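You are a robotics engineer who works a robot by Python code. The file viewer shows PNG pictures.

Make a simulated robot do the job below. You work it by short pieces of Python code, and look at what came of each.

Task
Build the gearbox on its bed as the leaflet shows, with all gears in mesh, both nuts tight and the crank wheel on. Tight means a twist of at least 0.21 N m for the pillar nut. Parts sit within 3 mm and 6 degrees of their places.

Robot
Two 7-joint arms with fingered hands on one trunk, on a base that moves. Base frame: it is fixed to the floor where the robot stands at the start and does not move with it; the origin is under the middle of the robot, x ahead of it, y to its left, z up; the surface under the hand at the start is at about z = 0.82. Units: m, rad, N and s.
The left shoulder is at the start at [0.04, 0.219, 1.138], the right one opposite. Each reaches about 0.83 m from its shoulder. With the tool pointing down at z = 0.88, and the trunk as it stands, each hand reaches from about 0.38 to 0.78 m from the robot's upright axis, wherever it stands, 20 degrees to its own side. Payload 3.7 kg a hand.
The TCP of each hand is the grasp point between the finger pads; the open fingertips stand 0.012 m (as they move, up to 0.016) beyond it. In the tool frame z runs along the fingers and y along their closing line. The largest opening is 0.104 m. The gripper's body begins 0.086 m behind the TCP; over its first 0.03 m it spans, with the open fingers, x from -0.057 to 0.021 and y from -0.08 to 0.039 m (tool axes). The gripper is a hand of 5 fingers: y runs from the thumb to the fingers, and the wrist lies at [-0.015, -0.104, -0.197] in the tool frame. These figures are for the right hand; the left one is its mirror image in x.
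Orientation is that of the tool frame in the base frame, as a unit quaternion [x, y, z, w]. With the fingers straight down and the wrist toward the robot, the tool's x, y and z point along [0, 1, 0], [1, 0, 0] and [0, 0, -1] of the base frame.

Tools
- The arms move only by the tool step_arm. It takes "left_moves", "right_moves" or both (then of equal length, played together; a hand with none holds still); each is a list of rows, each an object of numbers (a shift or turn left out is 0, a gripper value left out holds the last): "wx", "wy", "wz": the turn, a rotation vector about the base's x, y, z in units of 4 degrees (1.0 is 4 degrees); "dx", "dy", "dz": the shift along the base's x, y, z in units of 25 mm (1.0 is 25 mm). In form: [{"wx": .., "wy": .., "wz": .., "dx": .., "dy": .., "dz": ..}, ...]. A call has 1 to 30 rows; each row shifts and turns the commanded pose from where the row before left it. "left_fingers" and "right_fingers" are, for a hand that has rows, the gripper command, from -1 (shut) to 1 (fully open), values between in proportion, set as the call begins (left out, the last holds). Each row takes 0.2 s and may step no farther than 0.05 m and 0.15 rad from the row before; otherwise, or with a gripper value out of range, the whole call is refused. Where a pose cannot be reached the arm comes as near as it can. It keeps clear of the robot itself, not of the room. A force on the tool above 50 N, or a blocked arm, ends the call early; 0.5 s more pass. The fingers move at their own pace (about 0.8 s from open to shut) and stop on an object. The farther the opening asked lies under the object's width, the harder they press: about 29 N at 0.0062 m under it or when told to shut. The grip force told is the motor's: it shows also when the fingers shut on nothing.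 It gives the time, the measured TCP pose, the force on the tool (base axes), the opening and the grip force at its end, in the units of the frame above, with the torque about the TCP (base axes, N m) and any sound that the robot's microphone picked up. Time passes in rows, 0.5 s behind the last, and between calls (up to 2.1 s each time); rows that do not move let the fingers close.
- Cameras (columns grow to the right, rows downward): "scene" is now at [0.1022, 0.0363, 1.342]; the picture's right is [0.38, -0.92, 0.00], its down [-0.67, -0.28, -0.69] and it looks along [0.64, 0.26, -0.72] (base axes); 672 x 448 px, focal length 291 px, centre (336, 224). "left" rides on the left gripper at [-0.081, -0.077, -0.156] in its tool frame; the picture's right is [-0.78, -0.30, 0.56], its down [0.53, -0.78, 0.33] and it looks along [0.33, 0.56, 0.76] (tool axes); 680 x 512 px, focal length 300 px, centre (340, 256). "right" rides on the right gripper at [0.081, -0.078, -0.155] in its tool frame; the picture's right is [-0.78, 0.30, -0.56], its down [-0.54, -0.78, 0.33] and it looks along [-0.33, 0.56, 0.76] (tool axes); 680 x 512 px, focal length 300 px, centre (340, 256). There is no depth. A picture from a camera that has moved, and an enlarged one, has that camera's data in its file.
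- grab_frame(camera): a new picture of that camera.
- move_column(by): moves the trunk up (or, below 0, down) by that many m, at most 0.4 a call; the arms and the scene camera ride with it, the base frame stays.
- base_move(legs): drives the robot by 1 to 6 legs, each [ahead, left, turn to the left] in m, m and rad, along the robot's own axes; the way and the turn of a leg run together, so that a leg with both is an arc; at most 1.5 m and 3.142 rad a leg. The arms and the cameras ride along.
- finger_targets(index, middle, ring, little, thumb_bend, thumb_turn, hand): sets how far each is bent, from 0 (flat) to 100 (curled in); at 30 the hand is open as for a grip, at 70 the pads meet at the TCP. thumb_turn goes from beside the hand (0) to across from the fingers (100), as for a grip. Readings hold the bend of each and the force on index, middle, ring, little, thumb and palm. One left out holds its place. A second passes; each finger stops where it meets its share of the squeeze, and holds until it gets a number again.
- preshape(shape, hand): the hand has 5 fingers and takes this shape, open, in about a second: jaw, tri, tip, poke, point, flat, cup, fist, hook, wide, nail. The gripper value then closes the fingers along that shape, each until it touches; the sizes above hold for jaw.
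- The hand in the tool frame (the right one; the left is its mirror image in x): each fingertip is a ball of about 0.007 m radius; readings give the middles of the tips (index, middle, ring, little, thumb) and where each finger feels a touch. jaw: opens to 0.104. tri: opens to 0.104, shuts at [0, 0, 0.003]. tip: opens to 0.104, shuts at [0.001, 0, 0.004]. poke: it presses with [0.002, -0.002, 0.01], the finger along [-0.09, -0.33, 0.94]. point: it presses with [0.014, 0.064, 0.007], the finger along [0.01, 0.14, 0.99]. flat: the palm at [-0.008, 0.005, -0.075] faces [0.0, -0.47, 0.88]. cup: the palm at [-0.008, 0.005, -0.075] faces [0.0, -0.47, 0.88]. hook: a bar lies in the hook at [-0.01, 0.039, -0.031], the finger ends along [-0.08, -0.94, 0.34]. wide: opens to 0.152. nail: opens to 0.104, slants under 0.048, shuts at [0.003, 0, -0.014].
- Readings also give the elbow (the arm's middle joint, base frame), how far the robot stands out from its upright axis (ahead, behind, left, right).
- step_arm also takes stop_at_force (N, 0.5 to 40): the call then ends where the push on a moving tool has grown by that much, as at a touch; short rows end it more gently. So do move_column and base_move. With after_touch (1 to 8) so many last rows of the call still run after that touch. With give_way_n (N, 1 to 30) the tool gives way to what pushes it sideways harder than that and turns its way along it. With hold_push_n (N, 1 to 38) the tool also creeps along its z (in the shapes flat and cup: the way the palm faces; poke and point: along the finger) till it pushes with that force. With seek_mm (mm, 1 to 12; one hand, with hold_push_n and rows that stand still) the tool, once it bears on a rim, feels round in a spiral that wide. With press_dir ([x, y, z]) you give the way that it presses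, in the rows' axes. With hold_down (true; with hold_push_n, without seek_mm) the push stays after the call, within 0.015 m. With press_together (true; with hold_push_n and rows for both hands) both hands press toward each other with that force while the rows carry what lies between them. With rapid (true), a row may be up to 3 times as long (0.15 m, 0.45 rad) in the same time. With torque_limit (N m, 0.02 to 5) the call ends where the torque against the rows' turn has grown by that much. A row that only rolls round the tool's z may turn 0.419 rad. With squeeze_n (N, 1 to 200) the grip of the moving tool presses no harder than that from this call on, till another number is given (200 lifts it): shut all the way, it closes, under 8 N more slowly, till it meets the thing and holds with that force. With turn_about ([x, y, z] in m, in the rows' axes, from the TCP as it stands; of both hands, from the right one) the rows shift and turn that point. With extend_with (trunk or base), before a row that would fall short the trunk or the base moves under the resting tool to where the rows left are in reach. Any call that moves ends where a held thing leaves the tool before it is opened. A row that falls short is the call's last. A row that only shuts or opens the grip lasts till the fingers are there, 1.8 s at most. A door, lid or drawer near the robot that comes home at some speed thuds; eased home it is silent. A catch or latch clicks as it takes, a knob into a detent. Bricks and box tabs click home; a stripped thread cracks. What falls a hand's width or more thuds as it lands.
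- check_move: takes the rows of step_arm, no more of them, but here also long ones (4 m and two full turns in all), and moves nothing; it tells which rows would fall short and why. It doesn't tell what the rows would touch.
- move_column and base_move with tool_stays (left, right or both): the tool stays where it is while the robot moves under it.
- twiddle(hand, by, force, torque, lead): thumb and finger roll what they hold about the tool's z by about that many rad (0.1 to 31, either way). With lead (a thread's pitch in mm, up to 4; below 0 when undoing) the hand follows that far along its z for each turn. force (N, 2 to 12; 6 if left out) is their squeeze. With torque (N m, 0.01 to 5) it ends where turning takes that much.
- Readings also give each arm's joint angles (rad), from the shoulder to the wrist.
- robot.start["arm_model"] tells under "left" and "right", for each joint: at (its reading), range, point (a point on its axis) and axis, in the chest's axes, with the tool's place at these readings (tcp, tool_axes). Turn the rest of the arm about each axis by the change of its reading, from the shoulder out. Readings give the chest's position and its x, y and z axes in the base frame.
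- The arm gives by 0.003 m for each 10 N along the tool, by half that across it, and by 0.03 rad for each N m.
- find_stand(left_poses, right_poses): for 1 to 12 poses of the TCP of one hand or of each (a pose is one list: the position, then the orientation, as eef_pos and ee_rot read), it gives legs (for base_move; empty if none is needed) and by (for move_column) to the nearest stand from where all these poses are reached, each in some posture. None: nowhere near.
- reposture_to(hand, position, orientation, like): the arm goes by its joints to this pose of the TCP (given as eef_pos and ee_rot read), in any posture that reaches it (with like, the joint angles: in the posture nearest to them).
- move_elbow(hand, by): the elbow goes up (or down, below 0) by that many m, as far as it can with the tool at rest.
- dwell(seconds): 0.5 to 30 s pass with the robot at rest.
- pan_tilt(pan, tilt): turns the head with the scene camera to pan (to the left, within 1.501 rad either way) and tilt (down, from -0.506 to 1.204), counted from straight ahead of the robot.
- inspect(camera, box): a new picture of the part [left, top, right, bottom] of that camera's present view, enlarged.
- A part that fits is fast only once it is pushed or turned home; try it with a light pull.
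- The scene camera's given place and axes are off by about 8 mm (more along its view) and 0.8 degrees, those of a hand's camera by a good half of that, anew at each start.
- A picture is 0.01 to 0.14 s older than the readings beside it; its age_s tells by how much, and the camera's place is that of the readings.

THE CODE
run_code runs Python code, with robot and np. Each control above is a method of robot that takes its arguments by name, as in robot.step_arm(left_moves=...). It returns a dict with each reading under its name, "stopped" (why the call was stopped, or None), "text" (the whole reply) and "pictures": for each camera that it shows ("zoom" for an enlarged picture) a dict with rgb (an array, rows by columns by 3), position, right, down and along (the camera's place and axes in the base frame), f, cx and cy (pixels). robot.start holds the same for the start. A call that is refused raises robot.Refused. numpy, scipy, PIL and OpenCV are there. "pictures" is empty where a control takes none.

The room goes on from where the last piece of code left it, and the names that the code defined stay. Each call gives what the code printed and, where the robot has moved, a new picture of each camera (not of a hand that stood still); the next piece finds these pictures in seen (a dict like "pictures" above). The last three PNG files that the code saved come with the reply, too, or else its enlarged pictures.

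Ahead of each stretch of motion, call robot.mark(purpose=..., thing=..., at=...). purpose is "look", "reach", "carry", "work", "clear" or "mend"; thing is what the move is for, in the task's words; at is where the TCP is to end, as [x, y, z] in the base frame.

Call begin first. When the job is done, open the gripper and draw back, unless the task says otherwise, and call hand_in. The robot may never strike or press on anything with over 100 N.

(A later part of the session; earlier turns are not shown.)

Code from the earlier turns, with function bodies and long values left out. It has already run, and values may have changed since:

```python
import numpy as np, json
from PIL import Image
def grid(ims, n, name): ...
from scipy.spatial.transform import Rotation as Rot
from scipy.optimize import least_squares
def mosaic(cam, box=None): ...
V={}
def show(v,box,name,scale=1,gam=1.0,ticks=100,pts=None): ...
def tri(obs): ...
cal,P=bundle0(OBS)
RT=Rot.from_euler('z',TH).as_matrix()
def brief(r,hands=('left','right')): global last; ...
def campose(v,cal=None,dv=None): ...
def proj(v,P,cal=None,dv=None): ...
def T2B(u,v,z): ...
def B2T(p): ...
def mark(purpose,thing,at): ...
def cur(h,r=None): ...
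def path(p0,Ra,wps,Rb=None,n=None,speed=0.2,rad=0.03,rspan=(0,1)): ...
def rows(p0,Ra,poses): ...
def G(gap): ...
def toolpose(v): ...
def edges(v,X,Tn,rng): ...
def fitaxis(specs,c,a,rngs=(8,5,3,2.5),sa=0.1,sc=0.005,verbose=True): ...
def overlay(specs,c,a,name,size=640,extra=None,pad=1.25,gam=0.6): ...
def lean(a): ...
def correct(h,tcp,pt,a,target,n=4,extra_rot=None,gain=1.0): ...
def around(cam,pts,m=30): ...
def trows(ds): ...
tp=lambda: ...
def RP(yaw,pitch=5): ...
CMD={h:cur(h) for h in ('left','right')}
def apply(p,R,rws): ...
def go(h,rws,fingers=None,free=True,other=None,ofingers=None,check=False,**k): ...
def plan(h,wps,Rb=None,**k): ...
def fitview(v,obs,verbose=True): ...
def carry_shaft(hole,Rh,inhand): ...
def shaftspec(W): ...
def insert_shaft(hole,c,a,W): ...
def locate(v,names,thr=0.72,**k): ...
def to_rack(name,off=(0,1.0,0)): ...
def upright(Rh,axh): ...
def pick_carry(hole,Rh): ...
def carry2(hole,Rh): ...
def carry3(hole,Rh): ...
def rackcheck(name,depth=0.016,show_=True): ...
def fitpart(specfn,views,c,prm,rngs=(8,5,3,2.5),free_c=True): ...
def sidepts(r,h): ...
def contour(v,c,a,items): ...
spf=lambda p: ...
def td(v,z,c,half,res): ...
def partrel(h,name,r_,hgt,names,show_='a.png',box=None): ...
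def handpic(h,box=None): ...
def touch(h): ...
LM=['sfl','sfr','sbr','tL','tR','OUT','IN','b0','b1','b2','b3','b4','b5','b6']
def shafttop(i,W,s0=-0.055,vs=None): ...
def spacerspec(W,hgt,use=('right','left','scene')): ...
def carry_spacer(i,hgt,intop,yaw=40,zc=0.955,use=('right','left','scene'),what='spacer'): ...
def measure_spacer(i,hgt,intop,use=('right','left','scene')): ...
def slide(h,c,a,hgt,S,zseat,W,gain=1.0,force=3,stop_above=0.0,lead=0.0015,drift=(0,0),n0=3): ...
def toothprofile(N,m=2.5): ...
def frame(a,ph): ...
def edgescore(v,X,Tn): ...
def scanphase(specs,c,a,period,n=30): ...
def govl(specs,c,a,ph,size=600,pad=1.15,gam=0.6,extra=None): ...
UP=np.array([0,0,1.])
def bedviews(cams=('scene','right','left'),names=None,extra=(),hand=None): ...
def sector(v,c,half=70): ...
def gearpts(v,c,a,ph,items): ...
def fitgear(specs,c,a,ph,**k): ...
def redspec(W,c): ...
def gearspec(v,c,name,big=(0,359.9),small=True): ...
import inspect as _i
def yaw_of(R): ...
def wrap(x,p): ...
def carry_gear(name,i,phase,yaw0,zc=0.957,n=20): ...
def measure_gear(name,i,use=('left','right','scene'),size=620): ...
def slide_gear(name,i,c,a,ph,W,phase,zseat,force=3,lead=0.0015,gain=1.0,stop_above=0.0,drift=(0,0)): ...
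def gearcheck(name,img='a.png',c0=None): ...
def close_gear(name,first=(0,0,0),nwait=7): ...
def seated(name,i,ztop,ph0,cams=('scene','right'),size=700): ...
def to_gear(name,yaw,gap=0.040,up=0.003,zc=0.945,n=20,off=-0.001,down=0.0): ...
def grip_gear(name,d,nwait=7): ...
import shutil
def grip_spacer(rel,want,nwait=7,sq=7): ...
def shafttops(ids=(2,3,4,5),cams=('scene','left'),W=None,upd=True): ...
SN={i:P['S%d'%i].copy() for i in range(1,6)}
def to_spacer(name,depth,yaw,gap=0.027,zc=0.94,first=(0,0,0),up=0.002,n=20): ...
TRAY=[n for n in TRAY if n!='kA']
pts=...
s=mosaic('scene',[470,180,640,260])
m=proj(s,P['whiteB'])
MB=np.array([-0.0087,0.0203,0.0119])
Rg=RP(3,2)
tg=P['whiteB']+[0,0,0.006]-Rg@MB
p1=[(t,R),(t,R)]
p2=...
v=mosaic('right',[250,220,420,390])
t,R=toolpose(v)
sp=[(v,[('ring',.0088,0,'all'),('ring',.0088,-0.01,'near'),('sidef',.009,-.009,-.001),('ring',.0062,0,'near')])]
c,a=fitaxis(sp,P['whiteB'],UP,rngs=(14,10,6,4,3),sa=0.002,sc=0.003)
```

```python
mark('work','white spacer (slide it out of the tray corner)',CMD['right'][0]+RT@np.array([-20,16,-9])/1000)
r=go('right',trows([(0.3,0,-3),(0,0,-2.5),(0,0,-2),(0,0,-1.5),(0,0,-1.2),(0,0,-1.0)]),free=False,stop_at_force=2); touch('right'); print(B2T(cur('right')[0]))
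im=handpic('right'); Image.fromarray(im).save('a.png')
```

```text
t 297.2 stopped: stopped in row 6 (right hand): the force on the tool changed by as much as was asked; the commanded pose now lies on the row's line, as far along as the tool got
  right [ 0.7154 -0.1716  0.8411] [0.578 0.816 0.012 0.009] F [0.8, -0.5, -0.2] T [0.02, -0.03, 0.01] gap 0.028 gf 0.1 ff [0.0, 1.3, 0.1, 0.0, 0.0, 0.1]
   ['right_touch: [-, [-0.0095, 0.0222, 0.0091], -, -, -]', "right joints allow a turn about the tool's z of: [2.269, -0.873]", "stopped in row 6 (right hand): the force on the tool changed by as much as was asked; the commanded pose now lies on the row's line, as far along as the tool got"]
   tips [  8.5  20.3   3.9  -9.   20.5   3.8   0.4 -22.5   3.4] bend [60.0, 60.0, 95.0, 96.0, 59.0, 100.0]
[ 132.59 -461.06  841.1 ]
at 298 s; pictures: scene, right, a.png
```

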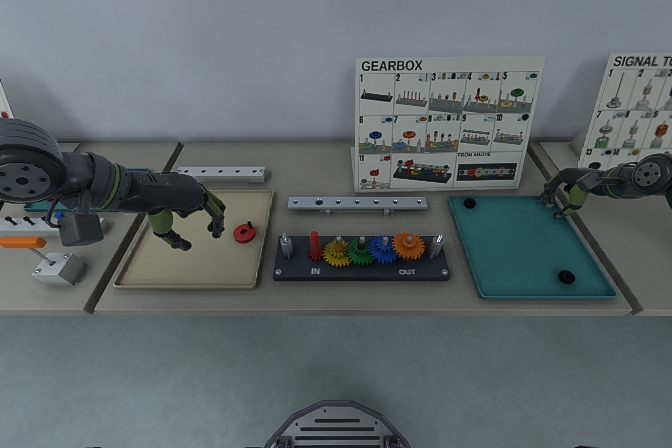

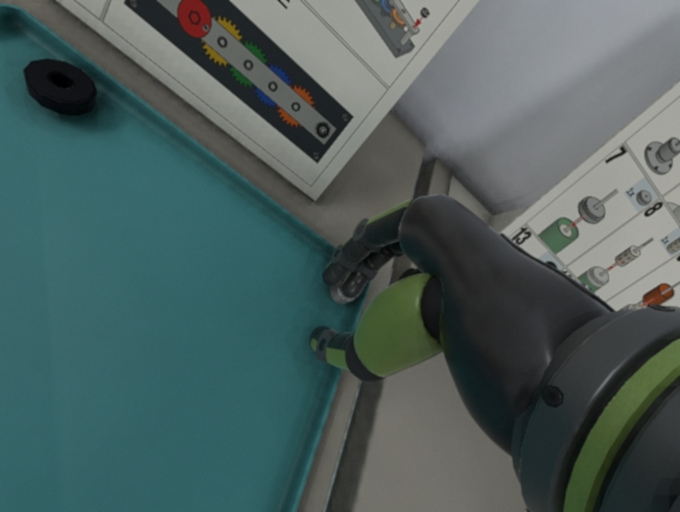

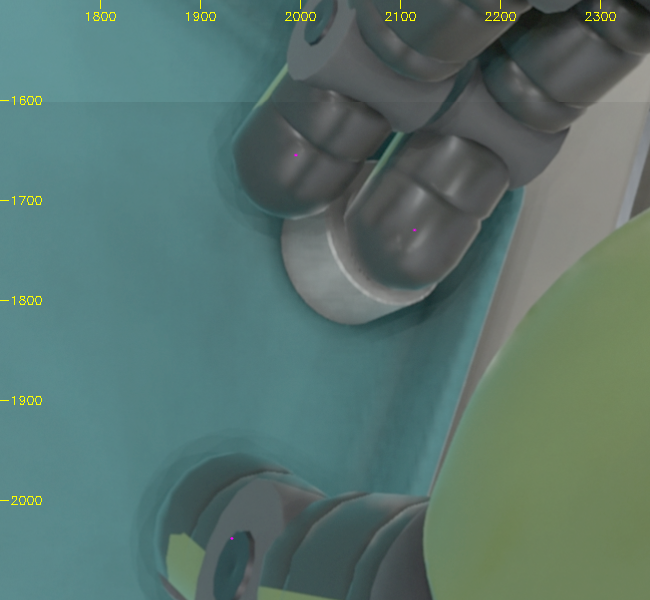

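```python
w=np.array([0.12,0.22,0.28,0.24,0.14])
r=go('right',trows([(-20*x,17*x,0) for x in w]),free=False,stop_at_force=5); touch('right'); print(B2T(cur('right')[0]))
if not r['stopped'] and r['right_finger forces'][1]>0.3:
    t,R=cur('right'); wc=t+R@np.array([-0.0092,0.0215,0.0091]); wc[2]=0.8322; P['whiteB']=wc; print(B2T(wc))
    t,R=CMD['right']; Rg=RP(10,2); tg=wc-Rg@np.array([-0.001,0.0022,0.009])
    mark('reach','white spacer',tg-[0,0,0.004])
    r=go('right',plan('right',[t+[0,0,0.009],np.r_[tg[:2],t[2]+0.009],tg],Rg,n=7,rad=0.006,rspan=(0.25,0.8)),free=False); touch('right')
v=mosaic('right',[250,220,420,390]); v['dv']=np.zeros(6); t,R=toolpose(v)
sp=[(v,[('ring',.0088,0,'all'),('ring',.0088,-0.01,'near'),('sidef',.009,-.009,-.001),('ring',.0062,0,'near')])]
c,a=fitaxis(sp,P['whiteB'],UP,rngs=(14,10,6,4,3),sa=0.002,sc=0.003)
print(B2T(c),B2T(P['whiteB']),R.T@(c-t)*1000,B2T(t))
overlay(sp,c,a,'a.png',extra=[t+R@np.array(last['right_fingertips'][k]) for k in (0,1,4)],pad=1.5,size=800)
```

```text
t 299.2 stopped: None
  right [ 0.691  -0.1603  0.8416] [0.578 0.816 0.013 0.01 ] F [0.4, -1.3, 3.1] T [0.0, -0.08, -0.03] gap 0.0274 gf 0.1 ff [0.0, 4.4, 0.0, 0.0, 0.1, 0.0]
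   ['right_touch: [-, [-0.0086, 0.0226, 0.0102], -, -, -]', "right joints allow a turn about the tool's z of: [2.443, -1.047]"]
   meas-cmd [-0.3  0.6  0.5] [-0. -3. -0.]
   tips [  8.5  20.3   3.9  -8.3  20.3   5.    0.4 -22.5   3.4] bend [60.0, 59.0, 95.0, 96.0, 59.0, 100.0]
[ 112.28 -443.44  841.6 ]
[ 134.56 -451.39  832.2 ]
t 301.7 stopped: None
  right [ 0.7131 -0.1604  0.8414] [0.531 0.847 0.017 0.009] F [0.5, -0.1, -0.1] T [0.0, 0.03, -0.01] gap 0.0286 gf 0.2 ff [0.0, 0.0, 0.0, 0.0, 0.1, 0.0]
   ["right joints allow a turn about the tool's z of: [2.443, -0.698]"]
   meas-cmd [1.6 1.2 0.3] [ 3. -3. -5.]
   tips [  8.5  20.3   3.9  -9.6  20.1   3.7   0.4 -22.5   3.4] bend [60.0, 60.0, 95.0, 96.0, 59.0, 100.0]
fit median |res| 0.45 inliers 0.79
[ 134.14 -451.02  834.88] [ 134.56 -451.39  832.2 ] [-1.1622  0.7595  8.5739] [ 132.88 -450.07  843.42]
at 302 s; pictures: scene, right, a.png
```

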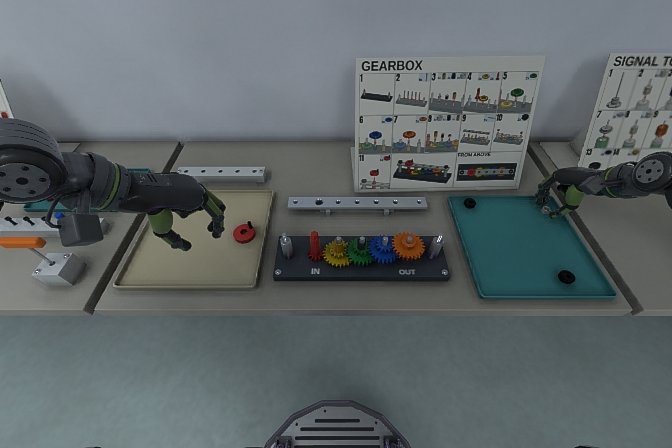

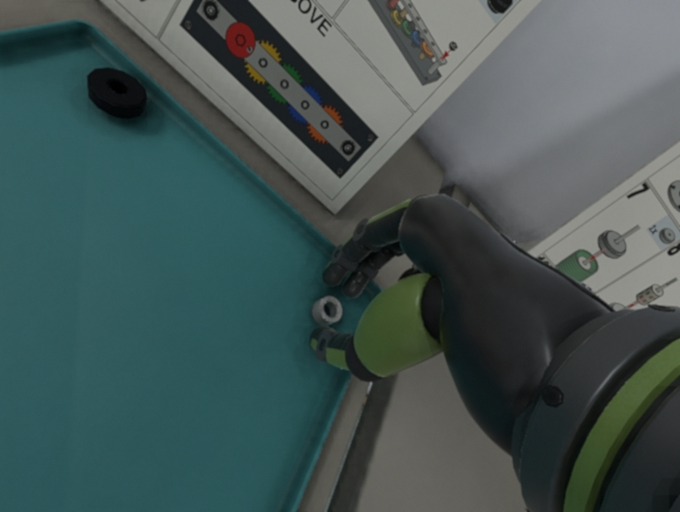

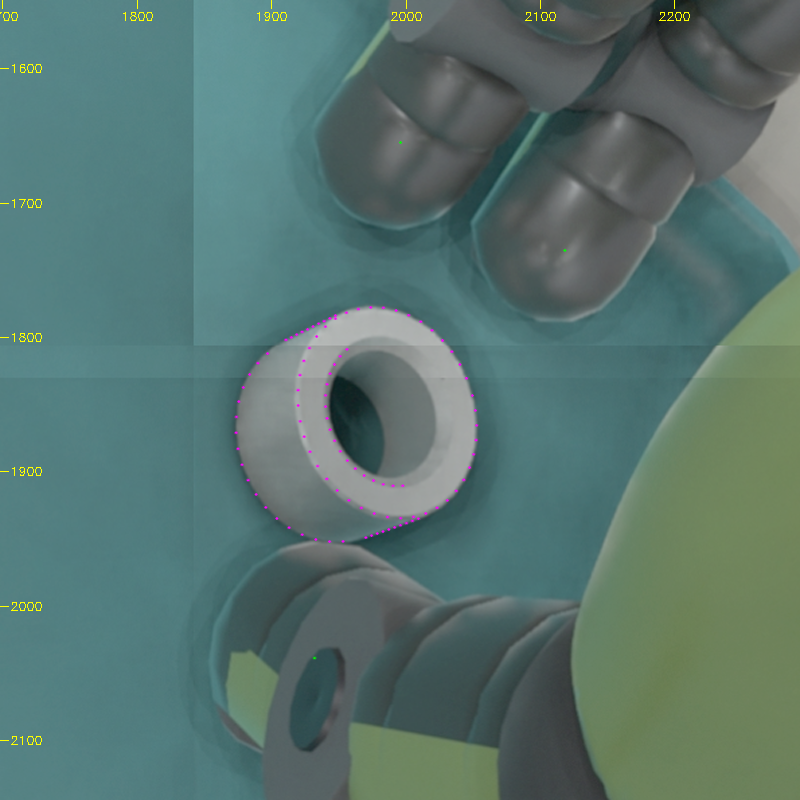

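```python
dT=(CMD['right'][1]@np.array([-0.2,-1.0,0]))@RT
r=go('right',trows([(dT[0],dT[1],-2.5),(0,0,-1.8),(0,0,-1.2),(0,0,-1.0),(0,0,-1.0),(0,0,-1.0)]),free=False,stop_at_force=2.5); touch('right'); print(B2T(cur('right')[0]))
r=go('right',[{}]*6,fingers=-1,squeeze_n=7,hold_push_n=2,free=False); touch('right'); print(B2T(cur('right')[0]))
v=mosaic('right',[250,220,420,390]); v['dv']=np.zeros(6); t,R=toolpose(v)
sp=[(v,[('ring',.0088,0,'all'),('ring',.0062,0,'all')])]
c,a=fitaxis(sp,t+R@np.array([-1.5,2.5,4])/1000,UP,rngs=(14,10,6,4,3),sa=0.002,sc=0.003)
print(B2T(c),R.T@(c-t)*1000,B2T(t))
overlay(sp,c,a,'a.png',extra=[t+R@np.array(last['right_fingertips'][k]) for k in (0,1,4)],pad=1.5,size=800)
```

```text
t 303.3 stopped: stopped in row 6 (right hand): the force on the tool changed by as much as was asked; the commanded pose now lies on the row's line, as far along as the tool got
  right [ 0.7117 -0.1612  0.8377] [0.531 0.847 0.016 0.009] F [-1.4, -0.8, 1.5] T [-0.01, 0.02, 0.02] gap 0.0287 gf 0.0 ff [0.1, 0.1, 0.1, 0.1, 1.5, 0.0]
   ['right_touch: [-, -, -, -, [0.0028, -0.0249, 0.0125]]', "right joints allow a turn about the tool's z of: [2.443, -0.698]", "stopped in row 6 (right hand): the force on the tool changed by as much as was asked; the commanded pose now lies on the row's line, as far along as the tool got"]
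   tips [  8.5  20.3   3.9  -9.6  20.1   3.7   0.4 -22.5   3.4] bend [60.0, 60.0, 95.0, 96.0, 59.0, 100.0]
[ 131.92 -450.04  837.7 ]
t 305.6 stopped: None
  right [ 0.7119 -0.1614  0.8358] [0.53  0.847 0.017 0.01 ] F [-0.3, 0.0, 2.6] T [-0.04, 0.07, 0.01] gap 0.0128 gf 6.6 ff [2.5, 3.5, 0.1, 0.0, 8.7, 0.1]
   ['left_mean force: [-0.08, 0.14, -0.05]', 'right_mean force: [-0.19, 0.06, 1.3]', 'right_touch: [[0.0056, 0.0082, 0.0027], [-0.0061, 0.0089, 0.0035], -, -, [0.0012, -0.0103, 0.0057]]', "right joints allow a turn about the tool's z of: [2.443, -0.698]"]
   tips [  8.7  12.4   2.7  -8.5  12.6   3.9  -0.4 -13.1   2.4] bend [67.0, 66.0, 100.0, 100.0, 65.0, 100.0]
[ 132.05 -450.29  835.8 ]
fit median |res| 1.06 inliers 0.56
[ 135.91 -450.33  830.94] [-2.3278  3.3221  6.0737] [ 132.01 -448.64  836.88]
at 306 s; pictures: scene, right, a.png
```

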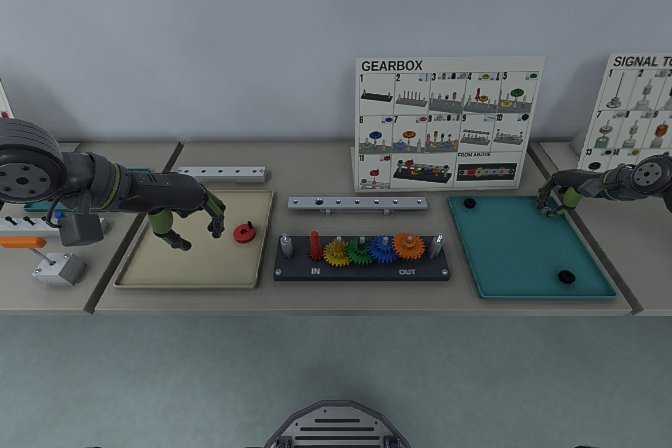

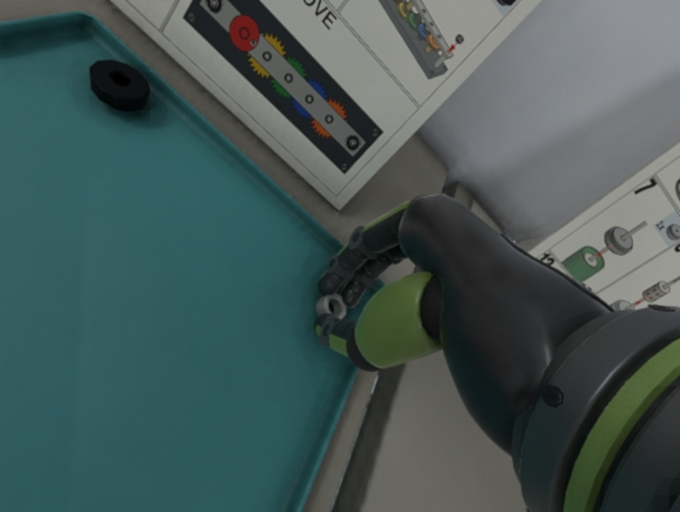

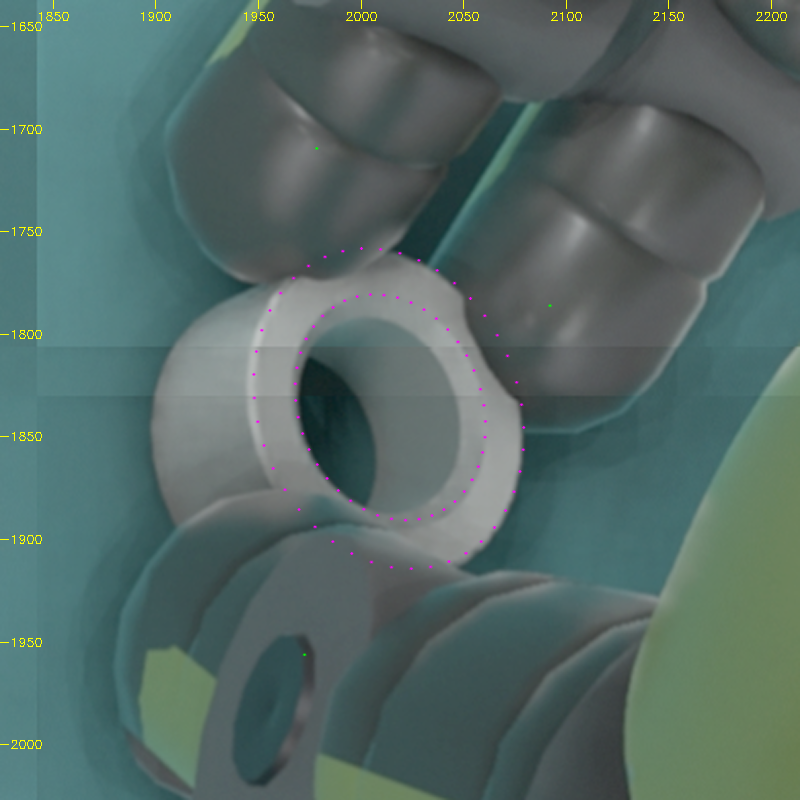

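```python
P['S4']=T2B(-0.9,-44.5,0.898); TRAY=[n for n in TRAY if n!='whiteB']
intop=np.array([-1.8,2.8,5.0])/1000
c,a,W=carry_spacer(4,0.010,intop,yaw=32,what='white spacer',use=('right','left'))
shutil.copy('a.png','b.png'); shafttops(ids=(2,3,5),cams=('right','left'),W=W,upd=False);
```

```text
t 311.0 stopped: None
  right [0.4688 0.1893 0.9195] [0.358 0.933 0.015 0.004] F [0.5, 0.5, 0.0] T [-0.01, 0.01, 0.01] gap 0.0108 gf 7.1 ff [2.8, 4.1, 0.0, 0.1, 6.0, 0.0]
   ['right_touch: [[0.0047, 0.0091, 0.004], [-0.0068, 0.0089, 0.0031], -, -, [-0.0016, -0.007, 0.0029]]', "right joints allow a turn about the tool's z of: [2.094, -3.665]"]
   meas-cmd [ 0.1 -1.4 -0.4] [ 1.  5. -1.]
   tips [  7.4  11.6   3.9  -8.5  12.6   3.9  -1.1 -13.2   2.9] bend [67.0, 66.0, 100.0, 100.0, 66.0, 100.0]
scene dv [ 0.   0.   0.3  0.   0.2 -0.1] {'sfl': 0.0, 'sfr': 0.1, 'tL': 0.4, 'tR': 0.9, 'OUT': 0.1, 'IN': 0.0, 'b0': 0.0, 'b1': 0.1, 'b2': 0.1, 'b3': 0.6}
right dv [ 1.3  2.8  0.1  0.1 -1.2 -0.8] {'sfl': 3.4, 'sbr': 0.7, 'tL': 1.2, 'tR': 0.2, 'OUT': 1.3, 'IN': 1.9, 'b0': 0.5, 'b1': 0.2, 'b2': 0.9}
left dv [-0.7  0.3  0.3 -0.7 -1.9  0.3] {'sfl': 0.3, 'tL': 0.4, 'OUT': 0.2, 'IN': 0.1}
fit median |res| 0.51 inliers 0.72
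top [ -0.83 -45.6  914.32] bottom [ -0.95 -45.51 904.32] [ 0.74 -0.51] shaft [ -0.9 -44.5 898. ] inhand top [-0.0022  0.0027  0.0054]
2 [  0.14  45.11 897.72] was [  0.04  45.5  897.93]
3 [ -0.16  -0.4  897.87] was [  0.16   0.04 897.92]
5 [ -0.05 -91.54 897.48] was [  0.07 -91.25 898.07]
at 311 s; pictures: scene, right, b.png, a.png
```

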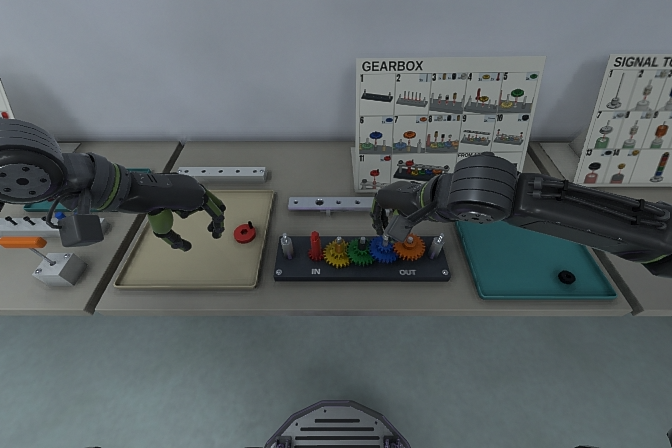

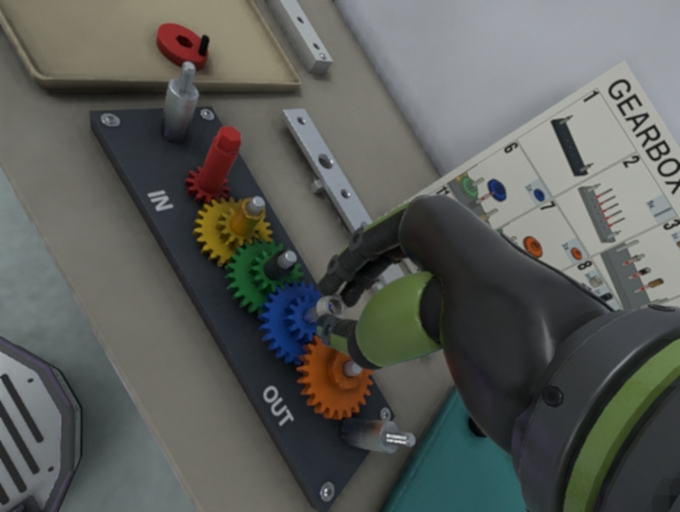

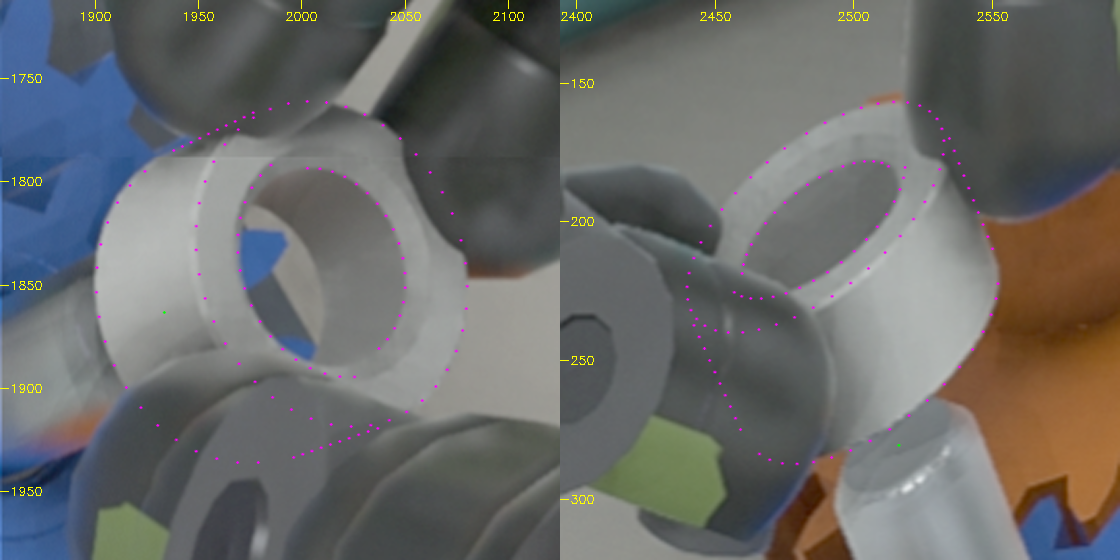

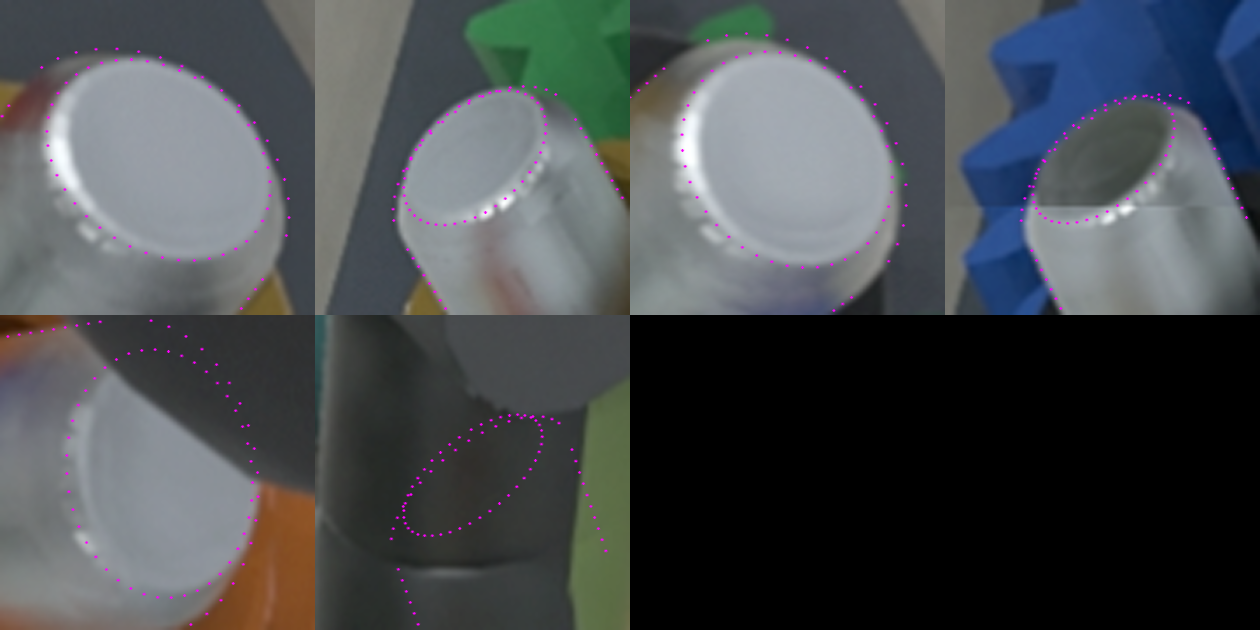

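```python
mark('carry','white spacer down shaft 4',np.r_[SN[4][:2],0.893])
r=slide('right',c,a,0.010,T2B(-0.8,-44.9,0.898),0.8779,W,gain=0.3,drift=(0.9,-0.7),stop_above=0.0003)
c,a,W=measure_spacer(4,0.010,np.array([-2.2,2.7,5.4])/1000,use=('right','left'))
shutil.copy('a.png','b.png'); shafttops(ids=(2,3,4),cams=('right','left'),W=W,upd=False);
```

```text
t 313.4 stopped: None
  right [0.4702 0.1899 0.8937] [0.356 0.934 0.017 0.008] F [0.8, 0.1, 0.6] T [0.01, 0.0, 0.02] gap 0.0108 gf 7.3 ff [2.8, 4.1, 0.0, 0.0, 6.1, 0.0]
   ['right_touch: [[0.005, 0.008, 0.004], [-0.0062, 0.0084, 0.0046], -, -, [-0.0017, -0.0071, 0.0034]]', "right joints allow a turn about the tool's z of: [2.094, -3.665]"]
   meas-cmd [ 0.6 -0.6  0.1] [ 1. -2.  4.]
   tips [  7.4  11.6   3.9  -8.5  12.6   3.9  -1.1 -13.2   2.9] bend [67.0, 66.0, 100.0, 100.0, 66.0, 100.0]
scene dv [ 0.1 -0.   0.2 -0.   0.1  0. ] {'sfl': 0.0, 'sfr': 0.1, 'tL': 0.2, 'OUT': 0.1, 'IN': 0.1, 'b0': 0.1, 'b1': 0.2, 'b2': 0.1, 'b3': 0.6}
right dv [ 1.1 -0.2 -1.4  1.  -0.6 -1.4] {'sbr': 1.2, 'tL': 0.2, 'tR': 1.5, 'OUT': 0.4, 'IN': 0.6, 'b0': 0.4, 'b1': 0.7, 'b2': 1.4}
left dv [-0.6  0.4  0.2 -0.7 -2.   0.3] {'sfl': 0.3, 'tL': 0.4, 'OUT': 0.2, 'IN': 0.2}
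fit median |res| 0.78 inliers 0.65
top [  0.63 -45.61 889.19] bottom [  0.87 -45.34 879.2 ] [-1.35 -1.51] shaft [ -0.9 -44.5 898. ] inhand top [-0.002   0.0022  0.0049]
2 [  0.13  45.14 897.7 ] was [  0.04  45.5  897.93]
3 [ -0.25  -0.32 897.89] was [  0.16   0.04 897.92]
4 [  0.49 -45.13 897.79] was [ -0.9 -44.5 898. ]
at 313 s; pictures: scene, right, b.png, a.png
```

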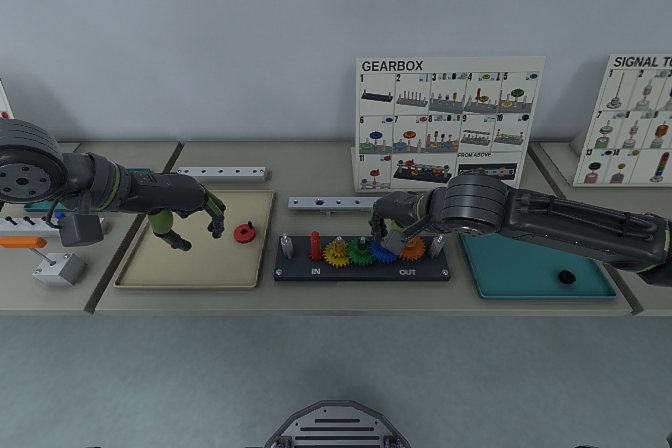

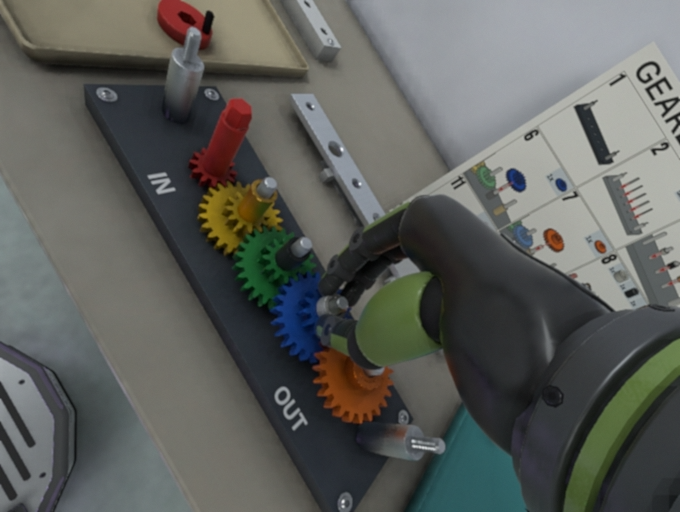

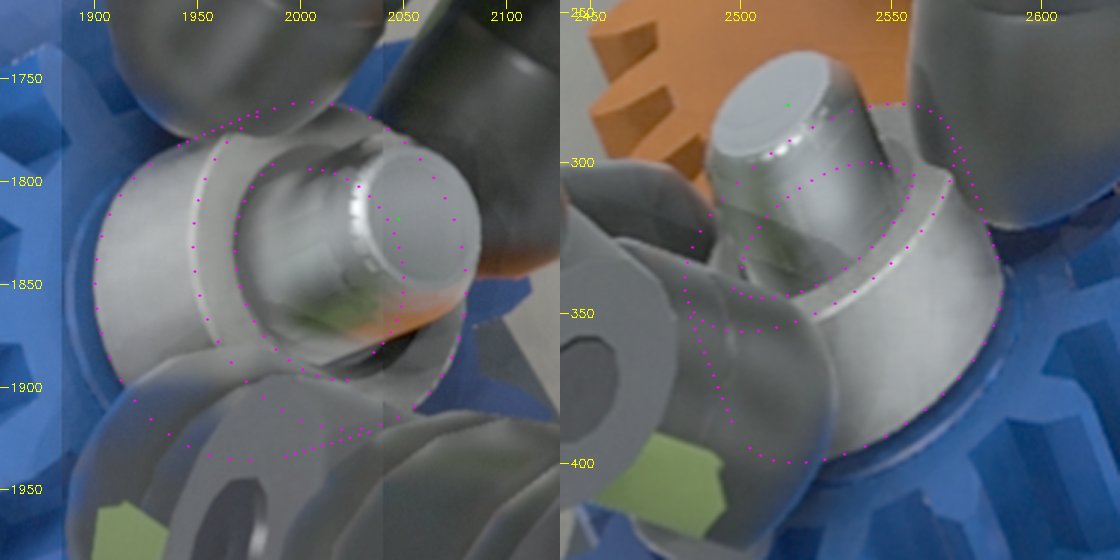

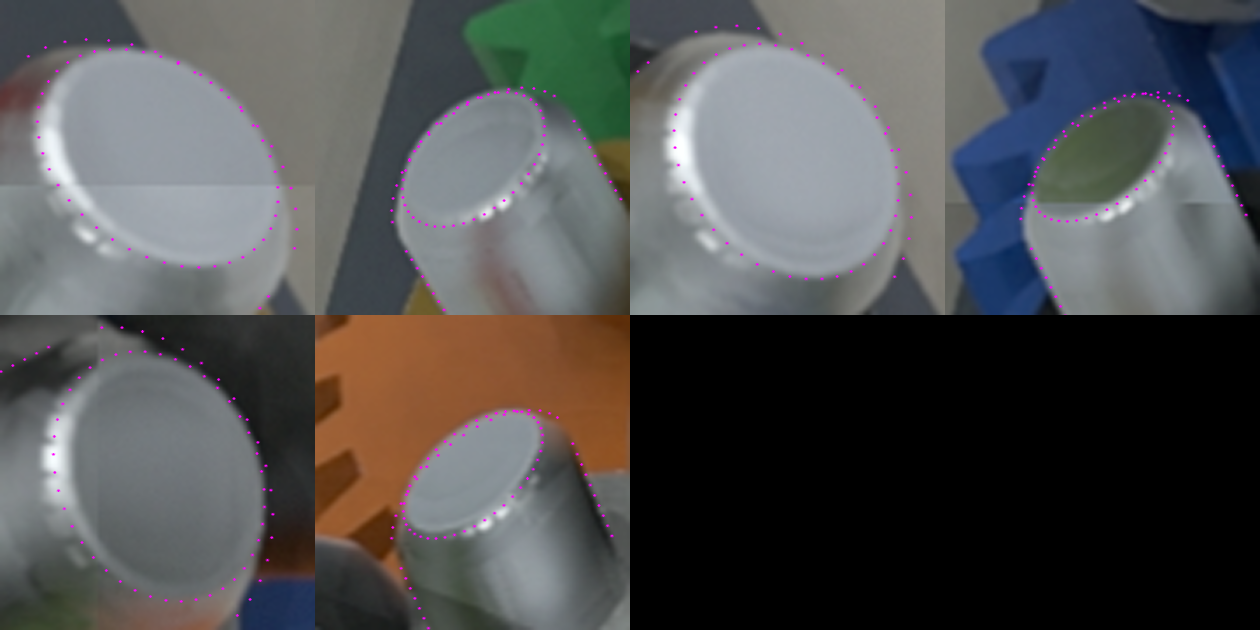

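```python
v=W['right']; V['r6']=v; V['l14']=W['left']
def crop(v,pt,h,size=600,gam=0.6,pts=None):
    m=proj(v,pt); return show(v,[m[0]-h,m[1]-h,m[0]+h,m[1]+h],None,scale=size/(2*h),gam=gam,ticks=0,pts=None if pts is None else [tuple(q) for q in proj(v,np.array(pts))])
vr=mosaic('right',[200,60,480,512]); vr['dv']=v['dv']; V['r6']=vr
ring=lambda c,r,n=36: [c+RT@np.array([r*np.cos(x),r*np.sin(x),0]) for x in np.arange(n)*2*np.pi/n]
ims=[crop(vr,P['tR']-[0,0,0.02],220,pts=ring(P['tR'],0.004)+ring(np.r_[P['tR'][:2],0.889],0.010)),crop(vr,P['b0'],130,pts=ring(P['b0'],0.0045)),crop(vr,P['b1'],170,pts=ring(P['b1'],0.0095)),crop(vr,P['b2'],130,pts=ring(P['b2'],0.0055)),crop(W['left'],P['tL']-[0,0,0.015],150,pts=ring(P['tL'],0.004)+ring(np.r_[P['tL'][:2],0.889],0.010)),crop(vr,P['S1'],130)]
grid(ims,3,'a.png')
for k in range(7): print(k,B2T(P['b%d'%k]))
```

```text
0 [149.94 148.42 840.35]
1 [149.65  91.12 840.39]
2 [149.92  45.63 840.36]
3 [150.13   0.1  840.37]
4 [150.08 -45.36 840.38]
5 [150.17 -90.91 840.38]
6 [ 150.18 -147.89  840.38]
at 313 s; pictures: a.png
```

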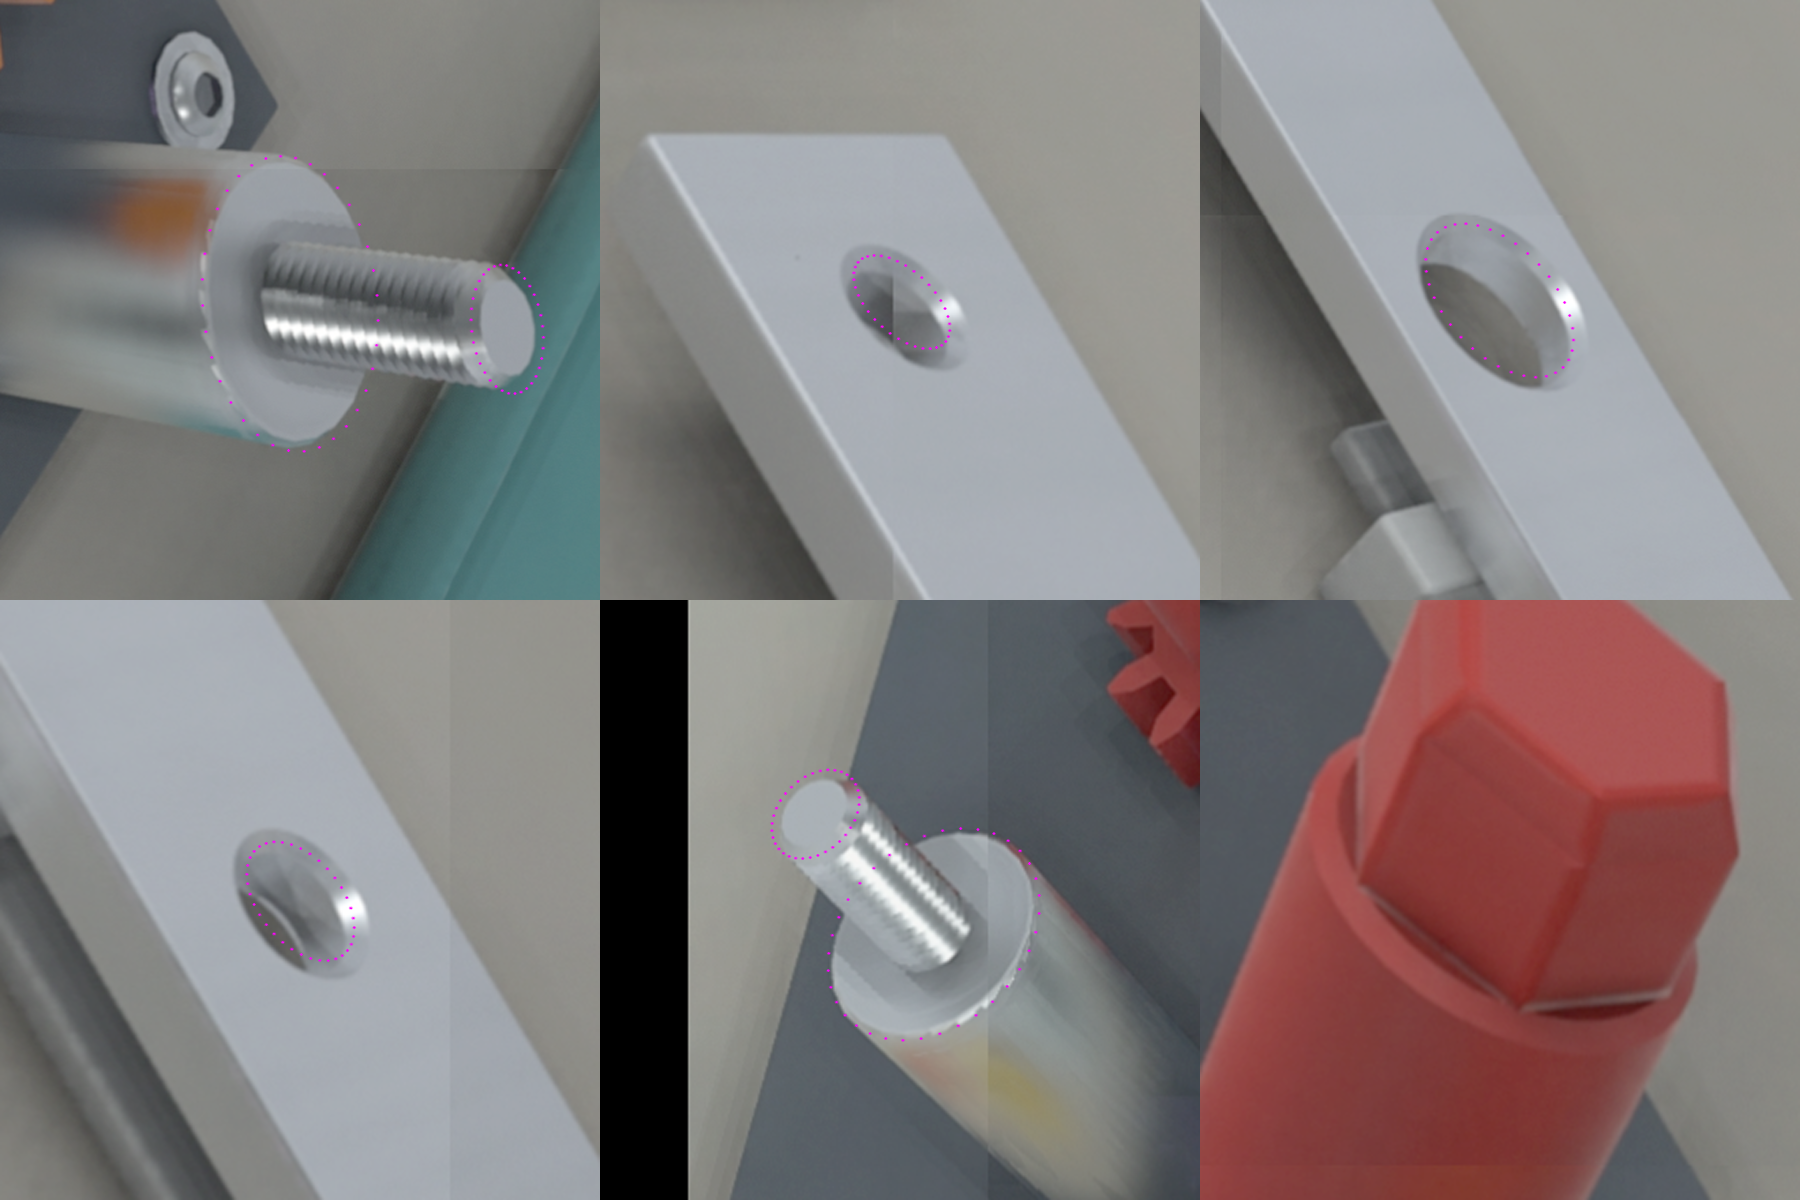

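```python
BH=np.array([148.15,91.1,45.55,0,-45.55,-91.1,-148.15])/1000
BRr=np.array([6.0,11.0,6.85,6.85,6.85,6.85,6.0])/1000
def barpts(v,c,F,dim,vr=(-1,1),holes=range(7)):
    w,L,T=dim; X=[];Tn=[]; cam=campose(v)[1]; q=F.T@(cam-c)
    for s in np.linspace(-L+0.004,L-0.004,60):
        if not vr[0]<=s<=vr[1]: continue
        sg=np.sign(q[0])
        X.append([-sg*w,s,0]); Tn.append([0,1,0]); X.append([sg*w,s,-T]); Tn.append([0,1,0])
    for e in (-1,1):
        if not vr[0]<=e*L<=vr[1]: continue
        for s in np.linspace(-w+0.002,w-0.002,10):
            X.append([s,e*L,-T if q[1]*e>L else 0]); Tn.append([1,0,0])
    for k in holes:
        if not vr[0]<=BH[k]<=vr[1]: continue
        for x in np.arange(20)*np.pi/10:
            X.append([BRr[k]*np.cos(x),BH[k]+BRr[k]*np.sin(x),0]); Tn.append([-np.sin(x),np.cos(x),0])
    return np.array(X)@F.T+c,np.array(Tn,float)@F.T
def fitbar(specs,c,F,dim,rngs=(6,4,3,2.5),fitdim=False,sc=0.004,sa=0.03):
    x=np.zeros(9)
    def un(x): return c+x[:3],Rot.from_rotvec(x[3:6]).as_matrix()@F,np.array(dim)+x[6:]
    for rng in rngs:
        E=[edges(v,*barpts(v,*un(x),vr),rng*(0.8 if v['cam']=='scene' else 1.5)) for v,vr in specs]
        # freeze the point set
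        def res(x):
            r=[x[:3]/sc,x[3:6]/sa,x[6:]/(0.002 if fitdim else 1e-6)]
            for (v,vr),(q,nrm,g) in zip(specs,E):
                r.append(((proj(v,barpts(v,*un(x),vr)[0])-q)*nrm).sum(1)/(1.0 if v['cam']=='scene' else 1.8))
            return np.concatenate(r)
        s=least_squares(res,x,x_scale=np.r_[[1e-3]*3,[1e-2]*3,[1e-3]*3],loss='cauchy',f_scale=1); x=s.x
    print('fit median |res| %.2f'%np.median(np.abs(s.fun[9:])),'inliers %.2f'%np.mean(np.abs(s.fun[9:])<1.2))
    return un(x)
def barovl(specs,c,F,dim,name='a.png',size=900,extra=None):
    ims=[]
    for v,vr in specs:
        uv=proj(v,barpts(v,c,F,dim,vr)[0]); H,W_=v['rgb'].shape[:2]
        uv=uv[(uv[:,0]>0)&(uv[:,0]<W_)&(uv[:,1]>0)&(uv[:,1]<H)]
        m=(uv.min(0)+uv.max(0))/2; h=(uv.max(0)-uv.min(0)).max()/2*1.08+10
        x0,y0=max(0,int(m[0]-h)),max(0,int(m[1]-h))
        pts=[tuple(q) for q in uv]+([] if extra is None else [(q[0],q[1],(0,255,0)) for q in proj(v,np.array(extra))])
        ims.append(show(v,[x0,y0,x0+int(2*h),y0+int(2*h)],None,scale=size/int(2*h),gam=0.7,ticks=0,pts=pts))
    grid(ims,len(ims),name)
vl=mosaic('left',[280,20,400,260]); vl['dv']=W['left']['dv']
specs=[(V['s6'],(-1,1)),(V['r6'],(0.015,1)),(vl,(-0.1,0.14))]
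cB,FB,DIM=fitbar(specs,P['b3'].copy(),RT.copy(),(0.014,0.164,0.008),rngs=(12,8,6,4,3,2.5),fitdim=True)
print(B2T(cB),np.degrees(Rot.from_matrix(RT.T@FB).as_rotvec()),DIM*1000)
barovl(specs,cB,FB,DIM,size=640)
```

```text
fit median |res| 0.39 inliers 0.66
[150.21  -0.09 840.05] [0.0866 0.3116 0.0175] [ 16.5841 164.757    8.3071]
at 313 s; pictures: a.png
```

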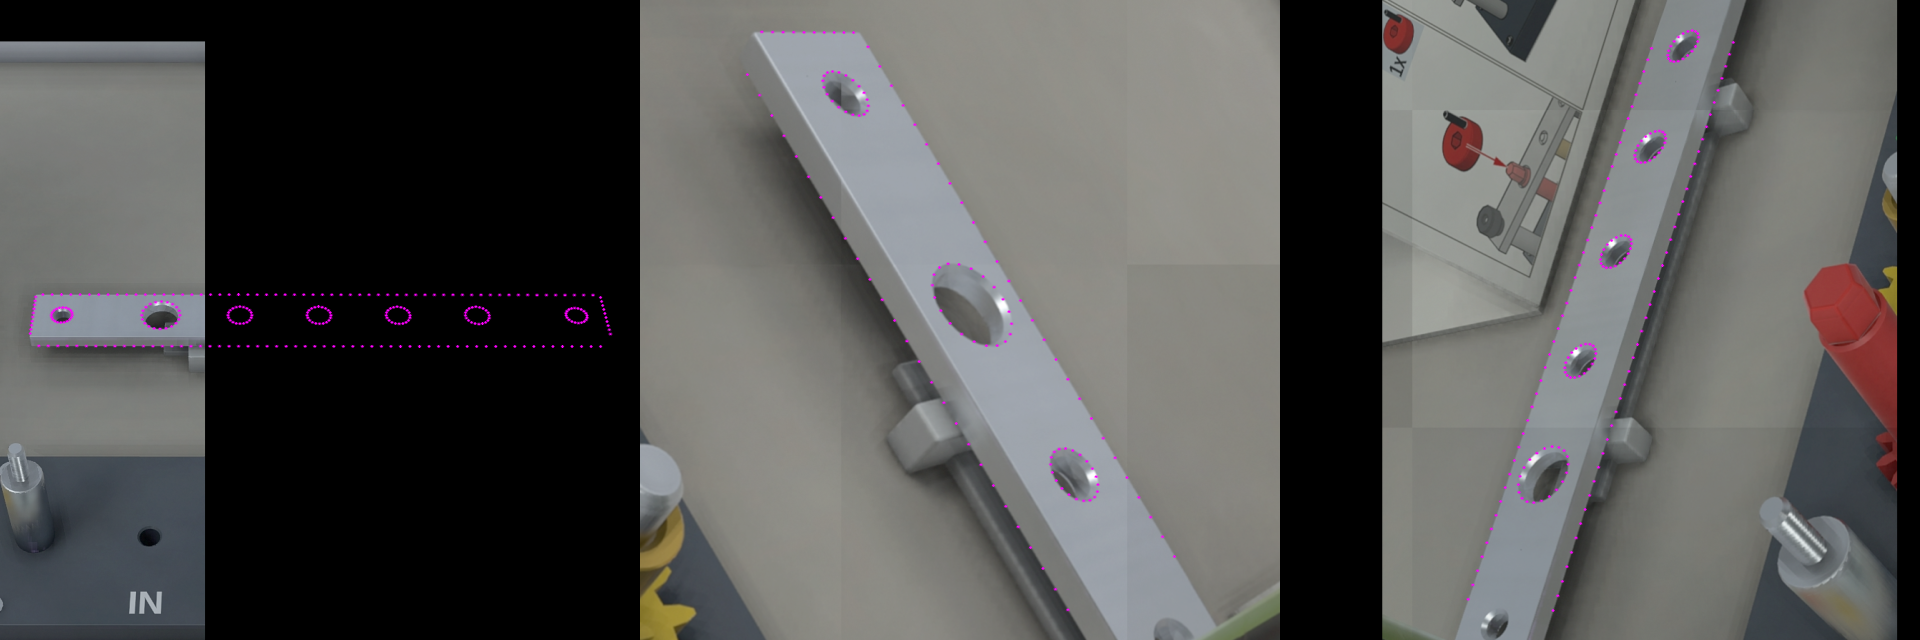

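```python
pt=T2B(130,78,0.828)
ims=[]
for v,h in ((V['r6'],200),(vl,130)):
    m=proj(v,pt); ims.append(show(v,[m[0]-h,m[1]-h,m[0]+h,m[1]+h],None,scale=800/(2*h),gam=0.7,ticks=50))
grid(ims,2,'a.png')
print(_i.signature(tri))
for k in ('r3','r4','l10','l11','l9','l8','l7'):
    v=V[k]; print(k,B2T(campose(v)[1]),proj(v,T2B(150,0,0.83)))
```

```text
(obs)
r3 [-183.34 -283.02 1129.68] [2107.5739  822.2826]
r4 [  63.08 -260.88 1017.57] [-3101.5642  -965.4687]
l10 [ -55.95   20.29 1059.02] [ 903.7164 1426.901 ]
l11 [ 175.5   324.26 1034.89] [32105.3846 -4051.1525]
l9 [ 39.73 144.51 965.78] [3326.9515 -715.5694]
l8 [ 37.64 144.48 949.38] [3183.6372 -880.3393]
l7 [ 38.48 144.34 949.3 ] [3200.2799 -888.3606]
at 313 s; pictures: a.png
```

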